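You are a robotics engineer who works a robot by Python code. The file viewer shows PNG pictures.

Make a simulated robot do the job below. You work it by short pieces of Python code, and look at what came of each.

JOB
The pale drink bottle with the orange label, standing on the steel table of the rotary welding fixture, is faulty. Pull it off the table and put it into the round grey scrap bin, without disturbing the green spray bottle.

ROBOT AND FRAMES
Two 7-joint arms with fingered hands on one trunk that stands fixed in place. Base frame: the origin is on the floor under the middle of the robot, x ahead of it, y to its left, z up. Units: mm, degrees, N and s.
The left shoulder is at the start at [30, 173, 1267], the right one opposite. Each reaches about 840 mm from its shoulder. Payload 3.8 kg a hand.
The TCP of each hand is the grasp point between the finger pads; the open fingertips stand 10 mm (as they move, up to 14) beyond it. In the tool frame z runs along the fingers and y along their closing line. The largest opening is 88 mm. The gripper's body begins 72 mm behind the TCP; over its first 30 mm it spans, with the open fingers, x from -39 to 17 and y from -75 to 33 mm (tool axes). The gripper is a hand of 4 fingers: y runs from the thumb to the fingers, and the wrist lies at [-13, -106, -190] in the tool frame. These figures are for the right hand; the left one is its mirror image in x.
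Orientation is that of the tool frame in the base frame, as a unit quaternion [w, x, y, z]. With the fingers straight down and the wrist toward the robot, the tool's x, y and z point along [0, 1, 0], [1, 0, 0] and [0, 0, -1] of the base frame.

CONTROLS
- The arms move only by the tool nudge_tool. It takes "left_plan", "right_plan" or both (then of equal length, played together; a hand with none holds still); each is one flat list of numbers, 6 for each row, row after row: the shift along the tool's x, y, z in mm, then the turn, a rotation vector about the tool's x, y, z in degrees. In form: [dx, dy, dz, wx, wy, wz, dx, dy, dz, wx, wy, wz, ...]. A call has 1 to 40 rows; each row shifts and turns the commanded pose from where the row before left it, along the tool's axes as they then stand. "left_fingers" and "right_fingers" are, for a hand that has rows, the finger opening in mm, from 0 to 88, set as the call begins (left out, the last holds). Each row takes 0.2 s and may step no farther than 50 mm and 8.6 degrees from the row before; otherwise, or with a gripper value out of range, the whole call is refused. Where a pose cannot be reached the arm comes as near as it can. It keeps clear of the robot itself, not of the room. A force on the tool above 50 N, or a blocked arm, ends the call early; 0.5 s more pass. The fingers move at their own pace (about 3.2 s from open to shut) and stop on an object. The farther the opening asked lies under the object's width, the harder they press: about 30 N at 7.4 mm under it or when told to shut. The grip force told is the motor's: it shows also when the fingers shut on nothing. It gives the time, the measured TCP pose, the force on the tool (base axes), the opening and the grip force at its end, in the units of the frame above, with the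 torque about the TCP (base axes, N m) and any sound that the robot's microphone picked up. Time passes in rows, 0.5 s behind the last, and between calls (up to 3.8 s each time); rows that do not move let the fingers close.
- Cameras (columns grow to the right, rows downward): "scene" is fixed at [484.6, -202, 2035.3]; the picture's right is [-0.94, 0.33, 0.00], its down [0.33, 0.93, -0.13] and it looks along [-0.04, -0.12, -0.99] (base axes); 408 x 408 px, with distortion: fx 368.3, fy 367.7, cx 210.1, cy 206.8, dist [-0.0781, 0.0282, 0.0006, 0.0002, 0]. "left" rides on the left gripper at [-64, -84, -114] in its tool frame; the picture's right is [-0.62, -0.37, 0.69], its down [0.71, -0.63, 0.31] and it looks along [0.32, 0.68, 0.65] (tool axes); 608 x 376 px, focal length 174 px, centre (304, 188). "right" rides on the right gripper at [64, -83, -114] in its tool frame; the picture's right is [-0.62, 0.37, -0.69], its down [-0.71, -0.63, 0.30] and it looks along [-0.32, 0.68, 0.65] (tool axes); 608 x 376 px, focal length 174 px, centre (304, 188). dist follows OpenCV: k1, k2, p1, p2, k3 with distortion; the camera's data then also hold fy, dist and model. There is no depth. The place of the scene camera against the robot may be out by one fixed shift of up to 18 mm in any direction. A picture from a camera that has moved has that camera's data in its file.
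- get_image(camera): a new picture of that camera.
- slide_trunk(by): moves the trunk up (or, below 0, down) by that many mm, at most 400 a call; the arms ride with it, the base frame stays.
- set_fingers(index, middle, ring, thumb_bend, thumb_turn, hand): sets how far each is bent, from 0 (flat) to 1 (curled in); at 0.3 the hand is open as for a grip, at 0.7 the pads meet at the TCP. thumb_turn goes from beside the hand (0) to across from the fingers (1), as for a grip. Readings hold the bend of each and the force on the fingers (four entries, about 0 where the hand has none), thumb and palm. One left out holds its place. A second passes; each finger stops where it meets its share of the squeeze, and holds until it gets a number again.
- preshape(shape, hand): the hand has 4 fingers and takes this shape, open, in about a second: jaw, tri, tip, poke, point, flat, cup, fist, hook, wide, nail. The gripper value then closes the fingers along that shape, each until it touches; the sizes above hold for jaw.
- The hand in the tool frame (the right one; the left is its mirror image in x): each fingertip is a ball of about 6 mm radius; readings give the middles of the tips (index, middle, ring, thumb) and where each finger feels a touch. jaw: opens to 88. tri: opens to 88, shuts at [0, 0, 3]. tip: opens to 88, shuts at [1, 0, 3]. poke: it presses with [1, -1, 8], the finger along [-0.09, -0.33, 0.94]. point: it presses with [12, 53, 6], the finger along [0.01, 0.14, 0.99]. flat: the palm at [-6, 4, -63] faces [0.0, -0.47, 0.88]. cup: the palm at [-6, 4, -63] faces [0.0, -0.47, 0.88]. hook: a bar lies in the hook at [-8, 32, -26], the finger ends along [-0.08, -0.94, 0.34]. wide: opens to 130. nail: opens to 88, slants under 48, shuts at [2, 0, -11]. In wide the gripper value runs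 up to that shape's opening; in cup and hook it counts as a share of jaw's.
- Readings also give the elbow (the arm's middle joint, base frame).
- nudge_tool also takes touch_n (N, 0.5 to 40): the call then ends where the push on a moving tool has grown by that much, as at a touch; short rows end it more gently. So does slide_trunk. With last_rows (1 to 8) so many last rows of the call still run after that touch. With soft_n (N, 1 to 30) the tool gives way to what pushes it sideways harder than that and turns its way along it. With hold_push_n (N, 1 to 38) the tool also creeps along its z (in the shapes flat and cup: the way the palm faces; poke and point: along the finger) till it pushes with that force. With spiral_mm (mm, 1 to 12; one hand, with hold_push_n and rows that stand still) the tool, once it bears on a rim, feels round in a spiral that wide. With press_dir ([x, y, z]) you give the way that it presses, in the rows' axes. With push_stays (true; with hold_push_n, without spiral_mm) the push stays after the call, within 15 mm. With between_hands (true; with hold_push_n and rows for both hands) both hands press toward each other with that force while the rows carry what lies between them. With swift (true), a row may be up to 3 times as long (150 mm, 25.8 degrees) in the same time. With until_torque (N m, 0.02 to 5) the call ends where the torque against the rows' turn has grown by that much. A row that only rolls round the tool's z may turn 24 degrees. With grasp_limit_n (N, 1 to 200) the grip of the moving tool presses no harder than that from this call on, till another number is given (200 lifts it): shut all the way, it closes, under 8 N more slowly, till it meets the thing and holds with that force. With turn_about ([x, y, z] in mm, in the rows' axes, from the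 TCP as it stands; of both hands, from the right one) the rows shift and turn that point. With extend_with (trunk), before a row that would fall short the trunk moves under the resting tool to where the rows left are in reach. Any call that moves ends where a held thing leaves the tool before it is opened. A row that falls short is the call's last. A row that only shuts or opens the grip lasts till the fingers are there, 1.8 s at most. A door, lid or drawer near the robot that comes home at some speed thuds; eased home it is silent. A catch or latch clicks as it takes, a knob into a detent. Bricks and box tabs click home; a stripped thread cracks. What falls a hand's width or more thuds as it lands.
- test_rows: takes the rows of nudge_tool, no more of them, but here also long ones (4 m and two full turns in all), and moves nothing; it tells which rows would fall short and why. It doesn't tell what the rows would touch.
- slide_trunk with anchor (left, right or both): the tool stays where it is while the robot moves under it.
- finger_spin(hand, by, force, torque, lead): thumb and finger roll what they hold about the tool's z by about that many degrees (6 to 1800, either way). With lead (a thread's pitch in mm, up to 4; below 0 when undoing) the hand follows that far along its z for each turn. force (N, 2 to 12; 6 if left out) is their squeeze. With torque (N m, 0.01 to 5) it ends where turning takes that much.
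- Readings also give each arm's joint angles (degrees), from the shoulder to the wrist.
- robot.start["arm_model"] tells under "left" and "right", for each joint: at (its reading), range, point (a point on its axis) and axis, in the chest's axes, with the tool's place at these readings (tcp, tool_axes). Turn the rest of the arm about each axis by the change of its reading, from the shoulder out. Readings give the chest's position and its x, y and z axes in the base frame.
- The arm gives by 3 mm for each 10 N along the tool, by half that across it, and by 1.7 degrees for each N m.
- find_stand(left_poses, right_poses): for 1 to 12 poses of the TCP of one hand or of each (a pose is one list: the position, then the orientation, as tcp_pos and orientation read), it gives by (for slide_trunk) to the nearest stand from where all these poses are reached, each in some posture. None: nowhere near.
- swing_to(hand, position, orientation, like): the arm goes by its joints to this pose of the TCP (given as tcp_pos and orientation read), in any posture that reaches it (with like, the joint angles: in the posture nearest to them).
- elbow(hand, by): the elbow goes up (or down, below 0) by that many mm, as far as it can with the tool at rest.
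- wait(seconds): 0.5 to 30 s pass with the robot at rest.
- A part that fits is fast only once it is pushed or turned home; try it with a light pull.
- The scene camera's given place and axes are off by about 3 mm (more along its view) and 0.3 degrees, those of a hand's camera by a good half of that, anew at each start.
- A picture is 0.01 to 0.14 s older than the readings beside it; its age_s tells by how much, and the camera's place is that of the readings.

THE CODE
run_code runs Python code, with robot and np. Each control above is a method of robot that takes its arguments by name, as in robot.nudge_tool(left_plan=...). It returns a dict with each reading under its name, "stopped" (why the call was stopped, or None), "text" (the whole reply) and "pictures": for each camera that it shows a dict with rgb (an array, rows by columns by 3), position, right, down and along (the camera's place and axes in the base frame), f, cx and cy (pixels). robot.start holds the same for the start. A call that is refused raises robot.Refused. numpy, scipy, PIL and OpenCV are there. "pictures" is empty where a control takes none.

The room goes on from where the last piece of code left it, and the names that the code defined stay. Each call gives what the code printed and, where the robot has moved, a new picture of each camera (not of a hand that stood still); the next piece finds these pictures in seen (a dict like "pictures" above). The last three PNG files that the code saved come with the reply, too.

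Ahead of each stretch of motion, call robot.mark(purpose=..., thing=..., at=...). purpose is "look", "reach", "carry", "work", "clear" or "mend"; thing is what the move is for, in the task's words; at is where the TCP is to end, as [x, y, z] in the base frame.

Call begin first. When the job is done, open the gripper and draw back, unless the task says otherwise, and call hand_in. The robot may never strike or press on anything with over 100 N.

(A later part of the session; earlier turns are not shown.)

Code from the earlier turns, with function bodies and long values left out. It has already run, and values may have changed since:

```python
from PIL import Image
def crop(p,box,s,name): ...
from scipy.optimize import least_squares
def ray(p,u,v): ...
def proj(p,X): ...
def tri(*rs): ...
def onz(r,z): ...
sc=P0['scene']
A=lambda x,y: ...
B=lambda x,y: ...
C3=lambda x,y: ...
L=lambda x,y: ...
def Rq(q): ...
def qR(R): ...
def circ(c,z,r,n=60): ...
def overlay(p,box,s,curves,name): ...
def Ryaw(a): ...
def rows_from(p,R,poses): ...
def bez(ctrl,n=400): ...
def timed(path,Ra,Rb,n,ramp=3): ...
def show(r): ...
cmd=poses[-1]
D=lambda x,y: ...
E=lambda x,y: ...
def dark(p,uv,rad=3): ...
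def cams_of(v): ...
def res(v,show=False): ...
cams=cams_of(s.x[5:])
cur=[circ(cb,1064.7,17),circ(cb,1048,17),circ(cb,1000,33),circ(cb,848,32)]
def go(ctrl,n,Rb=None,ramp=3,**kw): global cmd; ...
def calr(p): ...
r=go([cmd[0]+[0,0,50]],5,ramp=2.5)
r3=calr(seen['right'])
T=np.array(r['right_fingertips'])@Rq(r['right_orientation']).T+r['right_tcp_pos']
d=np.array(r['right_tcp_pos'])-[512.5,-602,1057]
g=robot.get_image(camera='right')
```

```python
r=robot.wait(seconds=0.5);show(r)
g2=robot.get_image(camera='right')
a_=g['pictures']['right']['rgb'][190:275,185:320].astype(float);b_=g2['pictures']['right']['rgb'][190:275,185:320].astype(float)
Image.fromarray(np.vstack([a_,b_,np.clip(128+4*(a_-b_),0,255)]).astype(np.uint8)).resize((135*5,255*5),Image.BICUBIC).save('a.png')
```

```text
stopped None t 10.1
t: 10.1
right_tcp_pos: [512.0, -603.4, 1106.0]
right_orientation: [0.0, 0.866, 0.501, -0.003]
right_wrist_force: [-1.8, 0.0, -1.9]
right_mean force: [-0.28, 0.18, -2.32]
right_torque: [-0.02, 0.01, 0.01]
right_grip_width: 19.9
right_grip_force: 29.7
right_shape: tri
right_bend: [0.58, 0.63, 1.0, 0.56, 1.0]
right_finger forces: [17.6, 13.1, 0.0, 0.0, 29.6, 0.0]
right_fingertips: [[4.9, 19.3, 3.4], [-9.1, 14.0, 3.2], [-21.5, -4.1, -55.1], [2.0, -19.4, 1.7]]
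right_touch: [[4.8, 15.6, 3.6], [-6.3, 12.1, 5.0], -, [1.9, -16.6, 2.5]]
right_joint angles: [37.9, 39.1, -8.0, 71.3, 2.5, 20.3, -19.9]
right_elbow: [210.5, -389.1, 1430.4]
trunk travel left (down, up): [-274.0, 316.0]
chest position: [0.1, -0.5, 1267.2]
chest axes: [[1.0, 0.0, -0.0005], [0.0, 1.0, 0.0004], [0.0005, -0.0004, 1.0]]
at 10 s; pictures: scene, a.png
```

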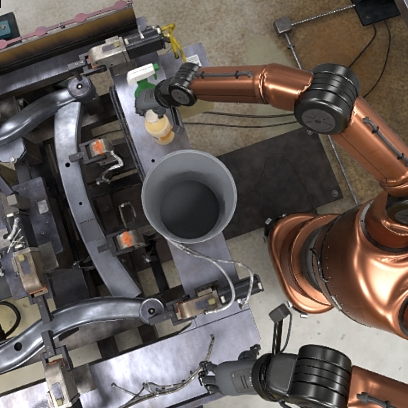

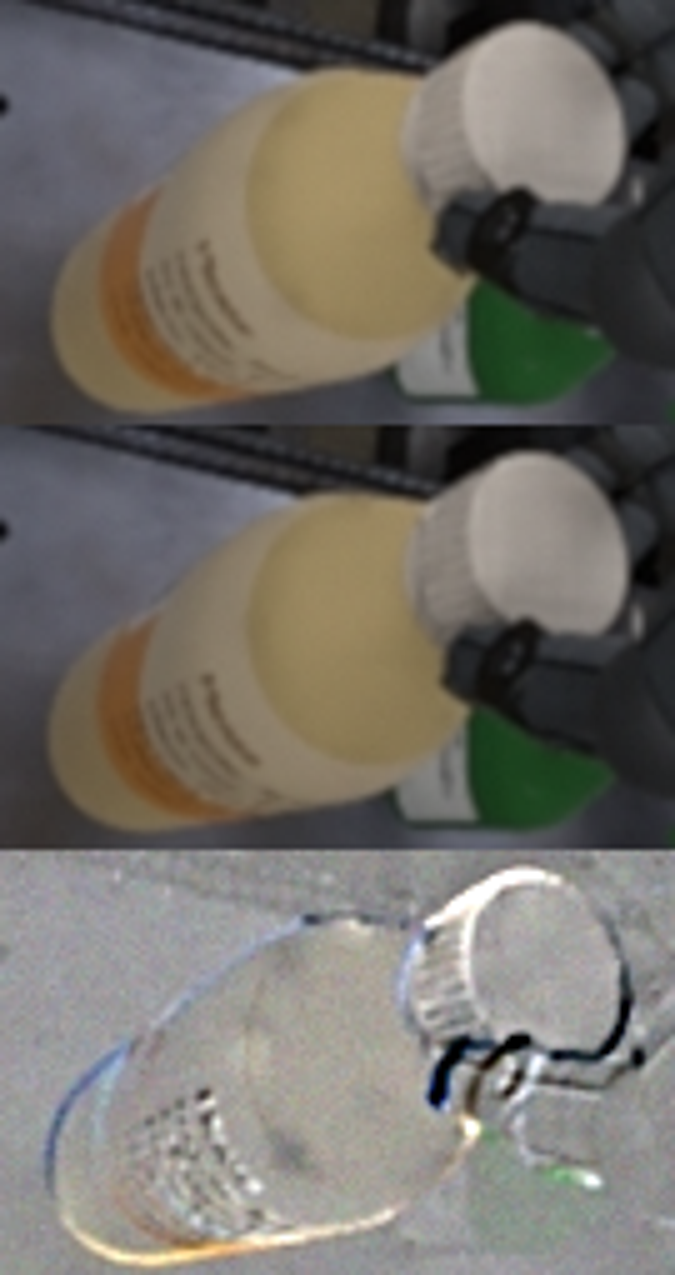

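```python
r4=calr(g2['pictures']['right']);Rt=Rq(r['right_orientation']);pt=np.array(r['right_tcp_pos'])
F=lambda x,y:(185+x/5-.5,190+(y-425)/5-.5)
s4=dict(cams[0]);s4['rgb']=seen['scene']['rgb']
for dz in(4,6,8,10):
    pts=np.array([onz(ray(r4,*F(*q)),pt[2]+dz) for q in[(468,530),(530,452),(628,555),(600,483),(492,600),(610,625)]])
    f=least_squares(lambda v:np.hypot(*(pts[:,:2]-v[:2]).T)-v[2],[512,-600,15]);print(dz,(Rt.T@(np.r_[f.x[:2],pt[2]+dz]-pt)).round(1),f.x[2].round(1))
pts=np.array([onz(ray(r4,*F(*q)),pt[2]-205) for q in[(48,740),(62,690),(70,795),(110,820),(150,829)]])
f=least_squares(lambda v:np.hypot(*(pts[:,:2]-v[:2]).T)-33,[505,-610]);print('foot',f.x,f.fun)
overlay(s4,(120,80,200,170),10,[circ(f.x,pt[2]-205,33)],'a.png')
BC=np.array([492.2,-361.5])
path=np.vstack([bez([cmd[0],[513,-602,1260],[495,-610,1382],[492,-505,1382]]),bez([[492,-505,1382],[490,-420,1382],[498,-352,1385],[498,-352,1290]])[1:]])
poses=timed(path,cmd[1],cmd[1],22,4)
for q,_ in poses: print(q.round(),round(np.hypot(*(q[:2]-BC))),round(q[2]-214-1129))
print(robot.test_rows(right_plan=rows_from(*cmd,poses+[(np.array([498,-352,1055.]),cmd[1])]))['text'])
```

```text
4 [ 5.1  4.  -4. ] 17.9
6 [ 6.2  2.4 -6. ] 17.6
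8 [ 7.3  0.8 -8. ] 17.2
10 [  8.4  -0.8 -10. ] 16.9
foot [ 504.8542559  -613.23160351] [ 0.59690491 -0.33248331 -0.00363775 -0.69549881  0.45096594]
[ 514. -601. 1113.] 240 -230
[ 513. -601. 1125.] 240 -218
[ 513. -601. 1145.] 241 -198
[ 512. -601. 1172.] 241 -171
[ 511. -601. 1201.] 241 -142
[ 510. -601. 1230.] 240 -113
[ 507. -599. 1259.] 238 -84
[ 505. -595. 1288.] 234 -55
[ 502. -589. 1316.] 228 -27
[ 499. -578. 1343.] 217 0
[ 496. -560. 1365.] 198 22
[ 493. -534. 1378.] 173 35
[ 492. -505. 1382.] 144 39
[ 492. -476. 1382.] 115 39
[ 492. -447. 1381.] 86 38
[ 493. -418. 1378.] 57 35
[ 495. -391. 1369.] 29 26
[ 496. -368. 1351.] 8 8
[ 498. -356. 1327.] 7 -16
[ 498. -353. 1307.] 10 -36
[ 498. -352. 1295.] 11 -48
[ 498. -352. 1290.] 11 -53
every row is in reach
right fingertips at the last pose, as now bent (base frame): [[515.0, -358.0, 1050.0], [505.0, -368.0, 1051.0], [482.0, -369.0, 1109.0], [478.0, -346.0, 1052.0]]
at 11 s; pictures: scene, a.png
```

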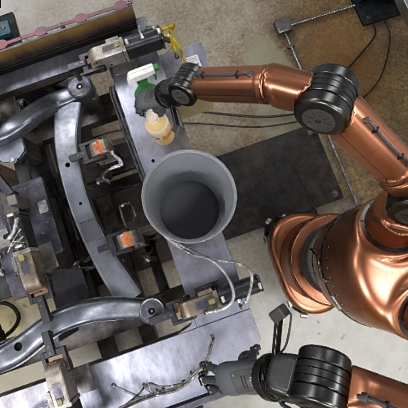

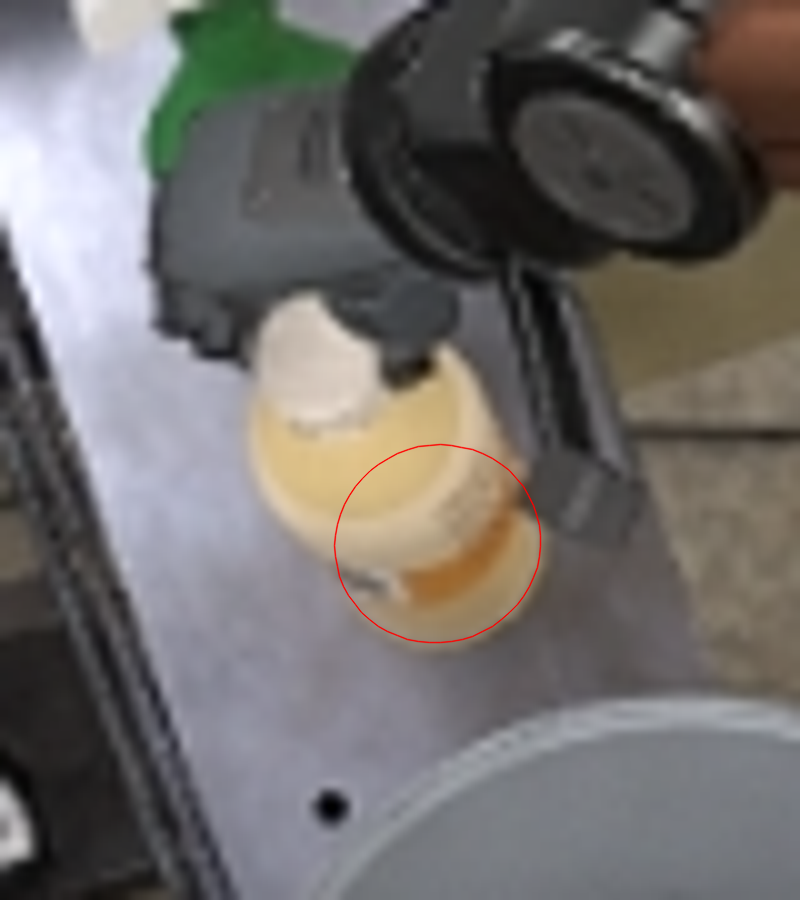

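```python
g3=robot.get_image(camera='right')
ims=[x['rgb'][185:275,185:325] for x in(r3,g['pictures']['right'],g2['pictures']['right'],g3['pictures']['right'])]
Image.fromarray(np.vstack([np.hstack(ims[:2]),np.hstack(ims[2:])])).resize((280*5,180*5),Image.BICUBIC).save('a.png')
```

```text
at 11 s; pictures: a.png
```

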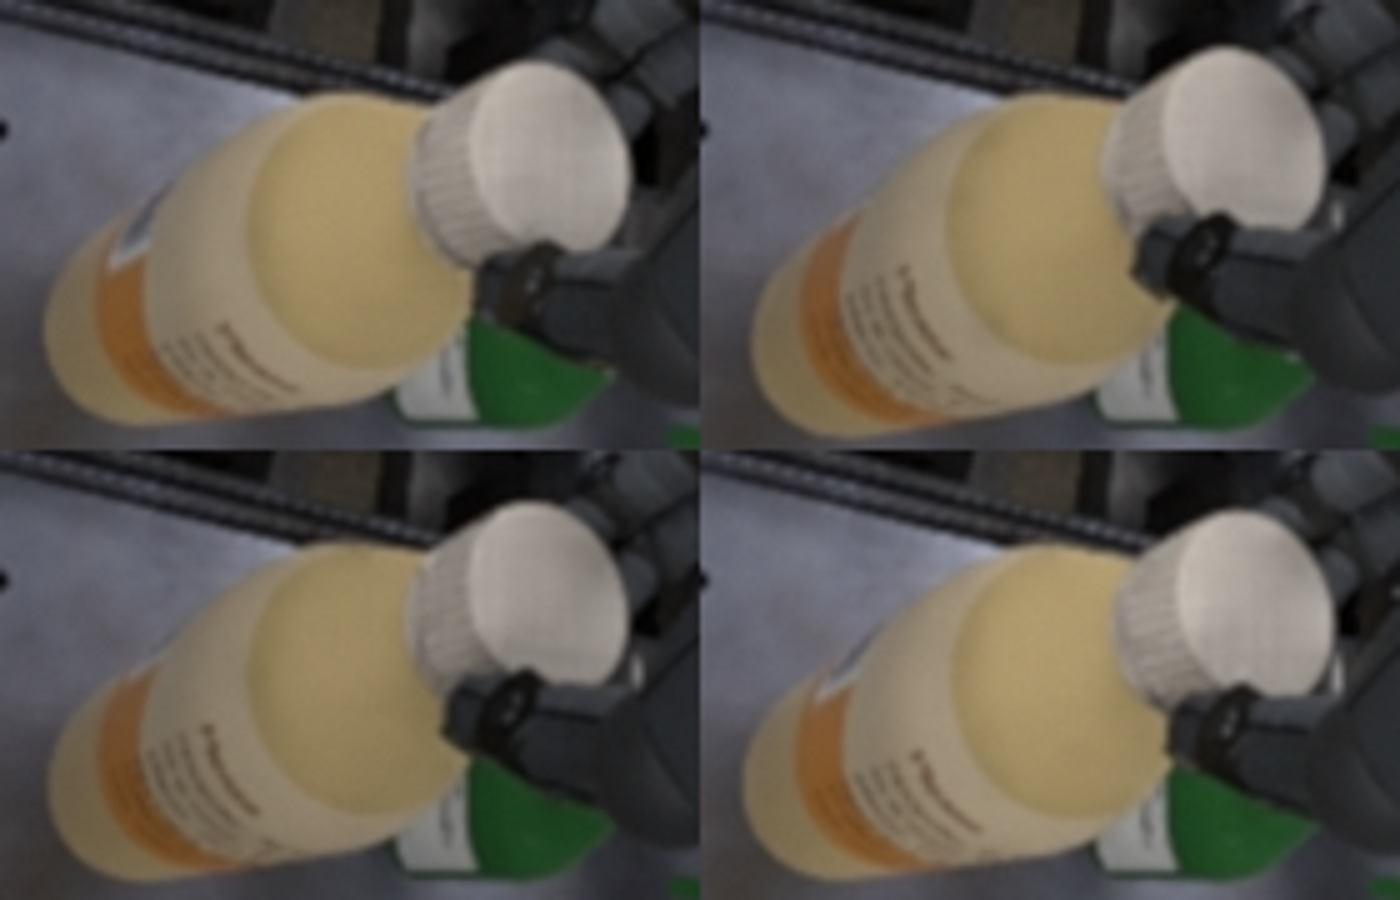

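```python
robot.mark(purpose='carry',thing='pale drink bottle into the round grey scrap bin',at=[497,-356,1062])
path=np.vstack([bez([cmd[0],[513,-602,1260],[495,-610,1384],[492,-505,1384]]),bez([[492,-505,1384],[490,-420,1384],[498,-356,1385],[498,-356,1280]])[1:],bez([[498,-356,1280],[498,-356,1085]])[1:]])
poses=timed(path,cmd[1],cmd[1],26,4)
r=robot.nudge_tool(right_plan=rows_from(*cmd,poses),grasp_limit_n=18);cmd=poses[-1];show(r)
```

```text
stopped None t 16.8
t: 16.8
right_tcp_pos: [496.3, -354.9, 1081.4]
right_orientation: [-0.002, 0.866, 0.5, -0.001]
right_wrist_force: [-0.6, 0.5, -2.1]
right_torque: [-0.01, 0.01, 0.02]
right_grip_width: 20.6
right_grip_force: 17.8
right_shape: tri
right_bend: [0.58, 0.63, 1.0, 0.57, 1.0]
right_finger forces: [11.9, 4.2, 0.1, 0.0, 16.6, 0.1]
right_fingertips: [[8.0, 18.7, 3.5], [-7.6, 14.1, 3.0], [-21.5, -4.1, -55.1], [0.0, -20.0, 2.3]]
right_touch: [[8.3, 14.5, 2.5], [-4.8, 12.1, 3.9], -, [0.5, -16.9, 2.0]]
right_joint angles: [0.6, 29.7, -23.0, 114.9, -120.0, 13.5, 123.6]
right_elbow: [219.7, -279.6, 1507.4]
right joints allow a turn about the tool's z of: [170.0, -350.0]
trunk travel left (down, up): [-274.0, 316.0]
chest position: [-0.1, -0.4, 1267.1]
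chest axes: [[1.0, 0.0, -0.0004], [0.0, 1.0, 0.0003], [0.0004, -0.0003, 1.0]]
at 17 s; pictures: scene, right
```

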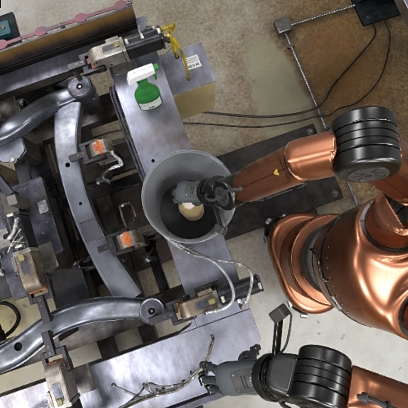

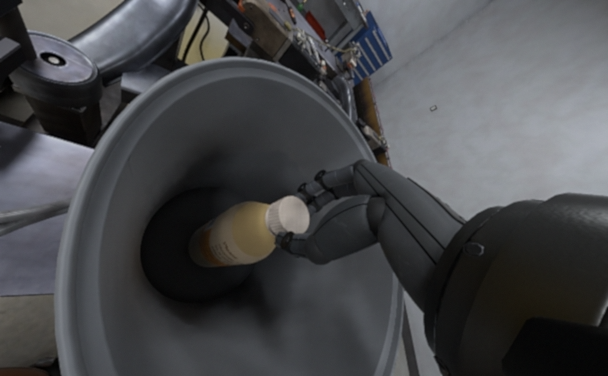

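```python
r=robot.nudge_tool(right_plan=[0,0,4,0,0,0]*3+[0,0,3,0,0,0]*6,touch_n=2.5);show(r)
```

```text
stopped stopped in row 6 (right hand): the force on the tool changed by as much as was asked; the commanded pose now lies on the row's line, as far along as the tool got t 19.3
t: 19.3
right_tcp_pos: [496.7, -356.9, 1069.7]
right_orientation: [-0.002, 0.866, 0.5, -0.001]
right_wrist_force: [0.2, 0.5, -2.3]
right_torque: [0.0, -0.04, -0.01]
right_grip_width: 19.8
right_grip_force: 17.5
right_shape: tri
right_bend: [0.58, 0.62, 1.0, 0.57, 1.0]
right_finger forces: [12.3, 4.6, 0.0, 0.1, 16.7, 0.0]
right_fingertips: [[8.0, 18.7, 3.5], [-8.2, 14.6, 3.2], [-21.5, -4.1, -55.1], [1.0, -20.6, 2.1]]
right_touch: [[7.9, 15.0, 2.9], [-4.2, 11.6, 4.0], -, [2.0, -16.5, 2.2]]
right_joint angles: [4.8, 30.9, -18.8, 114.8, -124.6, 15.4, 127.1]
right_elbow: [220.2, -289.7, 1504.2]
right joints allow a turn about the tool's z of: [170.0, -350.0]
trunk travel left (down, up): [-274.0, 316.0]
chest position: [0.1, -0.2, 1267.1]
chest axes: [[1.0, 0.0, -0.0004], [0.0, 1.0, 0.0001], [0.0004, -0.0001, 1.0]]
stopped in row 6 (right hand): the force on the tool changed by as much as was asked; the commanded pose now lies on the row's line, as far along as the tool got
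at 19 s; pictures: scene, right
```

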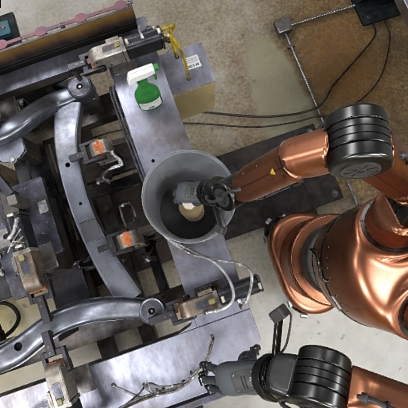

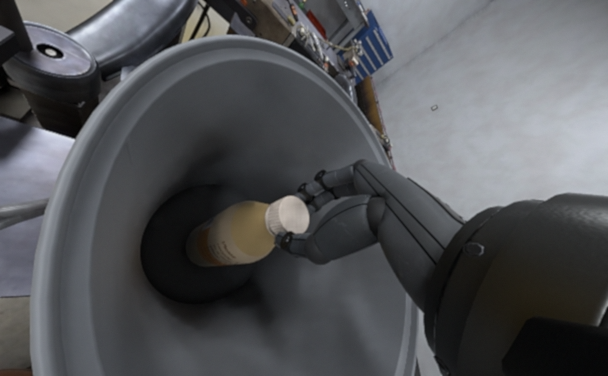

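```python
r=robot.nudge_tool(right_plan=[0,0,2.5,0,0,0]*2+[0,0,1.5,0,0,0]+[0]*12);show(r)
```

```text
stopped None t 20.5
t: 20.5
right_tcp_pos: [496.4, -355.2, 1067.4]
right_orientation: [0.0, 0.866, 0.5, 0.001]
right_wrist_force: [-1.7, -0.4, 9.1]
right_mean force: [-1.25, 0.21, 8.32]
right_torque: [0.0, 0.01, -0.02]
right_grip_width: 20.2
right_grip_force: 18.0
right_shape: tri
right_bend: [0.59, 0.63, 1.0, 0.57, 1.0]
right_finger forces: [12.2, 5.1, 0.1, 0.0, 18.7, 0.0]
right_fingertips: [[7.8, 18.4, 2.2], [-8.9, 14.7, 3.2], [-21.5, -4.1, -55.1], [0.3, -21.0, 2.3]]
right_touch: [[7.8, 15.5, 3.0], [-5.3, 11.3, 3.6], -, [0.3, -17.1, 3.0]]
right_joint angles: [6.0, 31.1, -17.5, 114.8, -125.9, 16.1, 128.2]
right_elbow: [223.5, -291.2, 1501.3]
right joints allow a turn about the tool's z of: [160.0, -350.0]
trunk travel left (down, up): [-274.0, 316.0]
chest position: [0.0, 0.2, 1266.9]
chest axes: [[1.0, 0.0, 0.0005], [0.0, 1.0, -0.0004], [-0.0005, 0.0004, 1.0]]
at 21 s; pictures: scene
```

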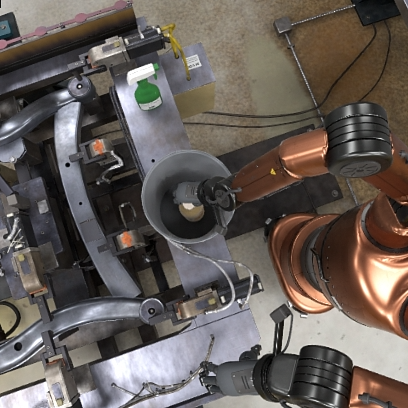

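```python
robot.mark(purpose='clear',thing='pale drink bottle in the round grey scrap bin',at=[410,-440,1300])
r=robot.nudge_tool(right_plan=[0]*6,right_fingers=60);show(r)
if r['right_grip_width']>50 and r['stopped'] is None:
    cmd=(np.array(r['right_tcp_pos']),Rq(r['right_orientation']))
    r=go([cmd[0]+[0,0,130],cmd[0]+[-5,-5,200],[410,-440,1300]],10,right_fingers=88,grasp_limit_n=200)
```

```text
stopped None t 23.4
t: 23.4
right_tcp_pos: [497.0, -355.3, 1069.4]
right_orientation: [0.0, 0.866, 0.5, 0.001]
right_wrist_force: [-0.9, -0.6, -0.4]
right_mean force: [-0.15, -0.08, -0.48]
right_torque: [-0.03, 0.01, 0.0]
right_grip_width: 61.8
right_grip_force: 0.0
right_shape: tri
right_bend: [0.43, 0.43, 0.95, 0.41, 0.99]
right_finger forces: [0.0, 0.0, 0.0, 0.1, 0.3, 0.1]
right_fingertips: [[6.9, 36.3, 3.4], [-8.3, 36.2, 3.1], [-20.4, -5.6, -47.2], [-0.2, -38.3, 3.5]]
right_touch: [-, -, -, [-1.4, -31.9, 1.8]]
right_joint angles: [5.7, 30.9, -17.8, 114.7, -125.1, 15.9, 127.5]
right_elbow: [226.0, -291.4, 1502.6]
right joints allow a turn about the tool's z of: [170.0, -350.0]
trunk travel left (down, up): [-274.0, 316.0]
chest position: [1.7, -0.0, 1268.0]
chest axes: [[1.0, 0.0, -0.0002], [0.0, 1.0, 0.0], [0.0002, 0.0, 1.0]]
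stopped None t 26.0
t: 26.0
right_tcp_pos: [410.8, -441.1, 1291.2]
right_orientation: [0.0, 0.866, 0.5, -0.002]
right_wrist_force: [0.1, 0.3, 0.8]
right_torque: [0.01, 0.02, -0.02]
right_grip_width: 82.7
right_grip_force: 0.1
right_shape: tri
right_bend: [0.3, 0.3, 0.95, 0.33, 0.97]
right_finger forces: [0.0, 0.1, 0.1, 0.0, 0.0, 0.0]
right_fingertips: [[7.8, 48.6, 1.8], [-7.1, 50.6, 3.0], [-21.3, -5.5, -46.1], [-0.1, -50.5, 1.6]]
right_joint angles: [2.6, -3.4, -22.2, 108.4, -35.1, 32.0, 21.5]
right_elbow: [43.1, -298.8, 1566.1]
right joints allow a turn about the tool's z of: [140.0, 0.0]
trunk travel left (down, up): [-274.0, 316.0]
chest position: [1.7, -0.0, 1268.0]
chest axes: [[1.0, 0.0, -0.0003], [0.0, 1.0, 0.0001], [0.0003, -0.0001, 1.0]]
at 26 s; pictures: scene, right
```

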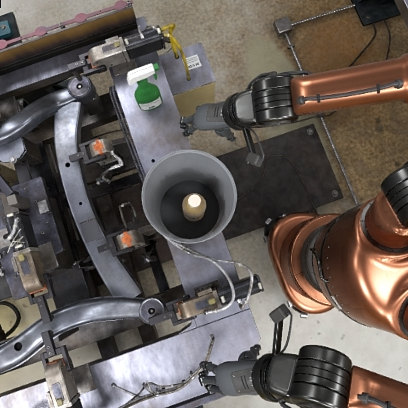

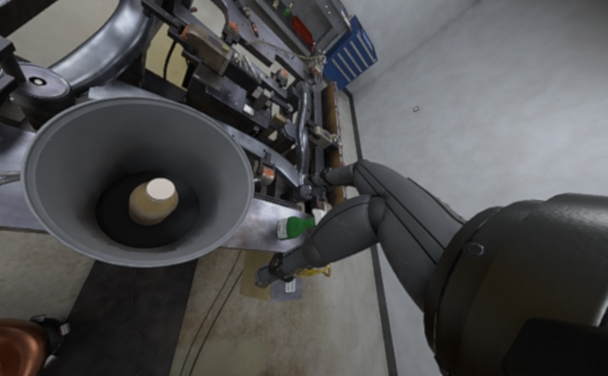

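```python
e=robot.get_image(camera='scene')['pictures']['scene']
a_=sc['rgb'][40:255,110:250].astype(float);b_=e['rgb'][40:255,110:250].astype(float)
Image.fromarray(np.hstack([a_,b_,np.clip(128+2*(a_-b_),0,255)]).astype(np.uint8)).resize((420*4,215*4),Image.BICUBIC).save('a.png')
print(tri(ray(cams[0],194.5,200),ray(calr(seen['right']),160.5,188)))
```

```text
(array([ 482.16117019, -351.25857943, 1075.95029524]), [0.0, 0.0])
at 26 s; pictures: a.png
```

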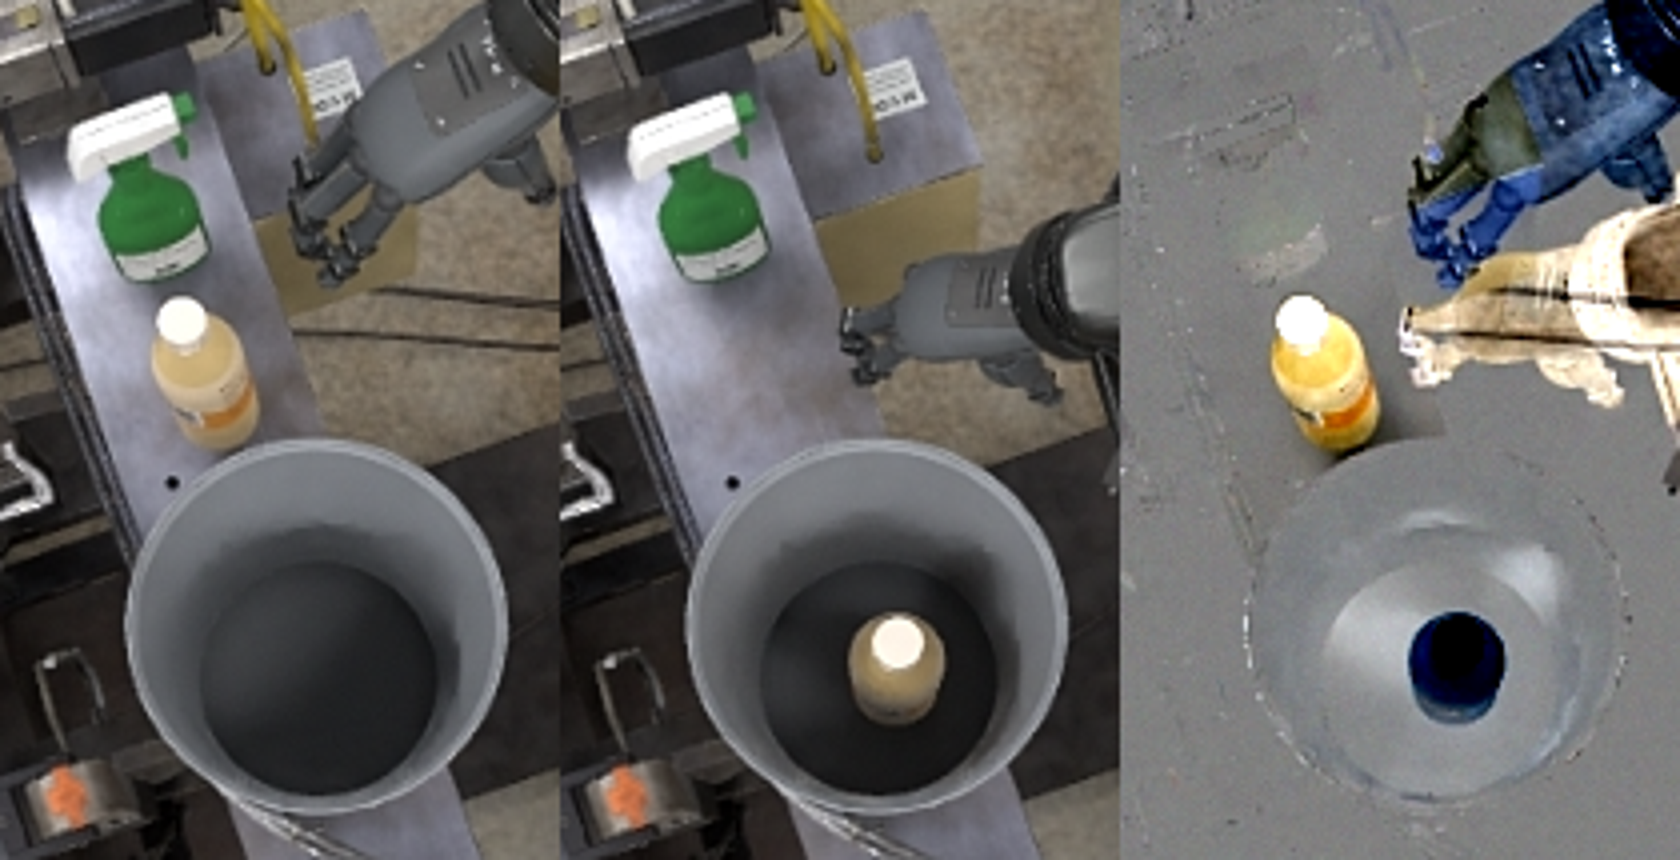

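Request:
hand_in()

```text
Handed in.
```

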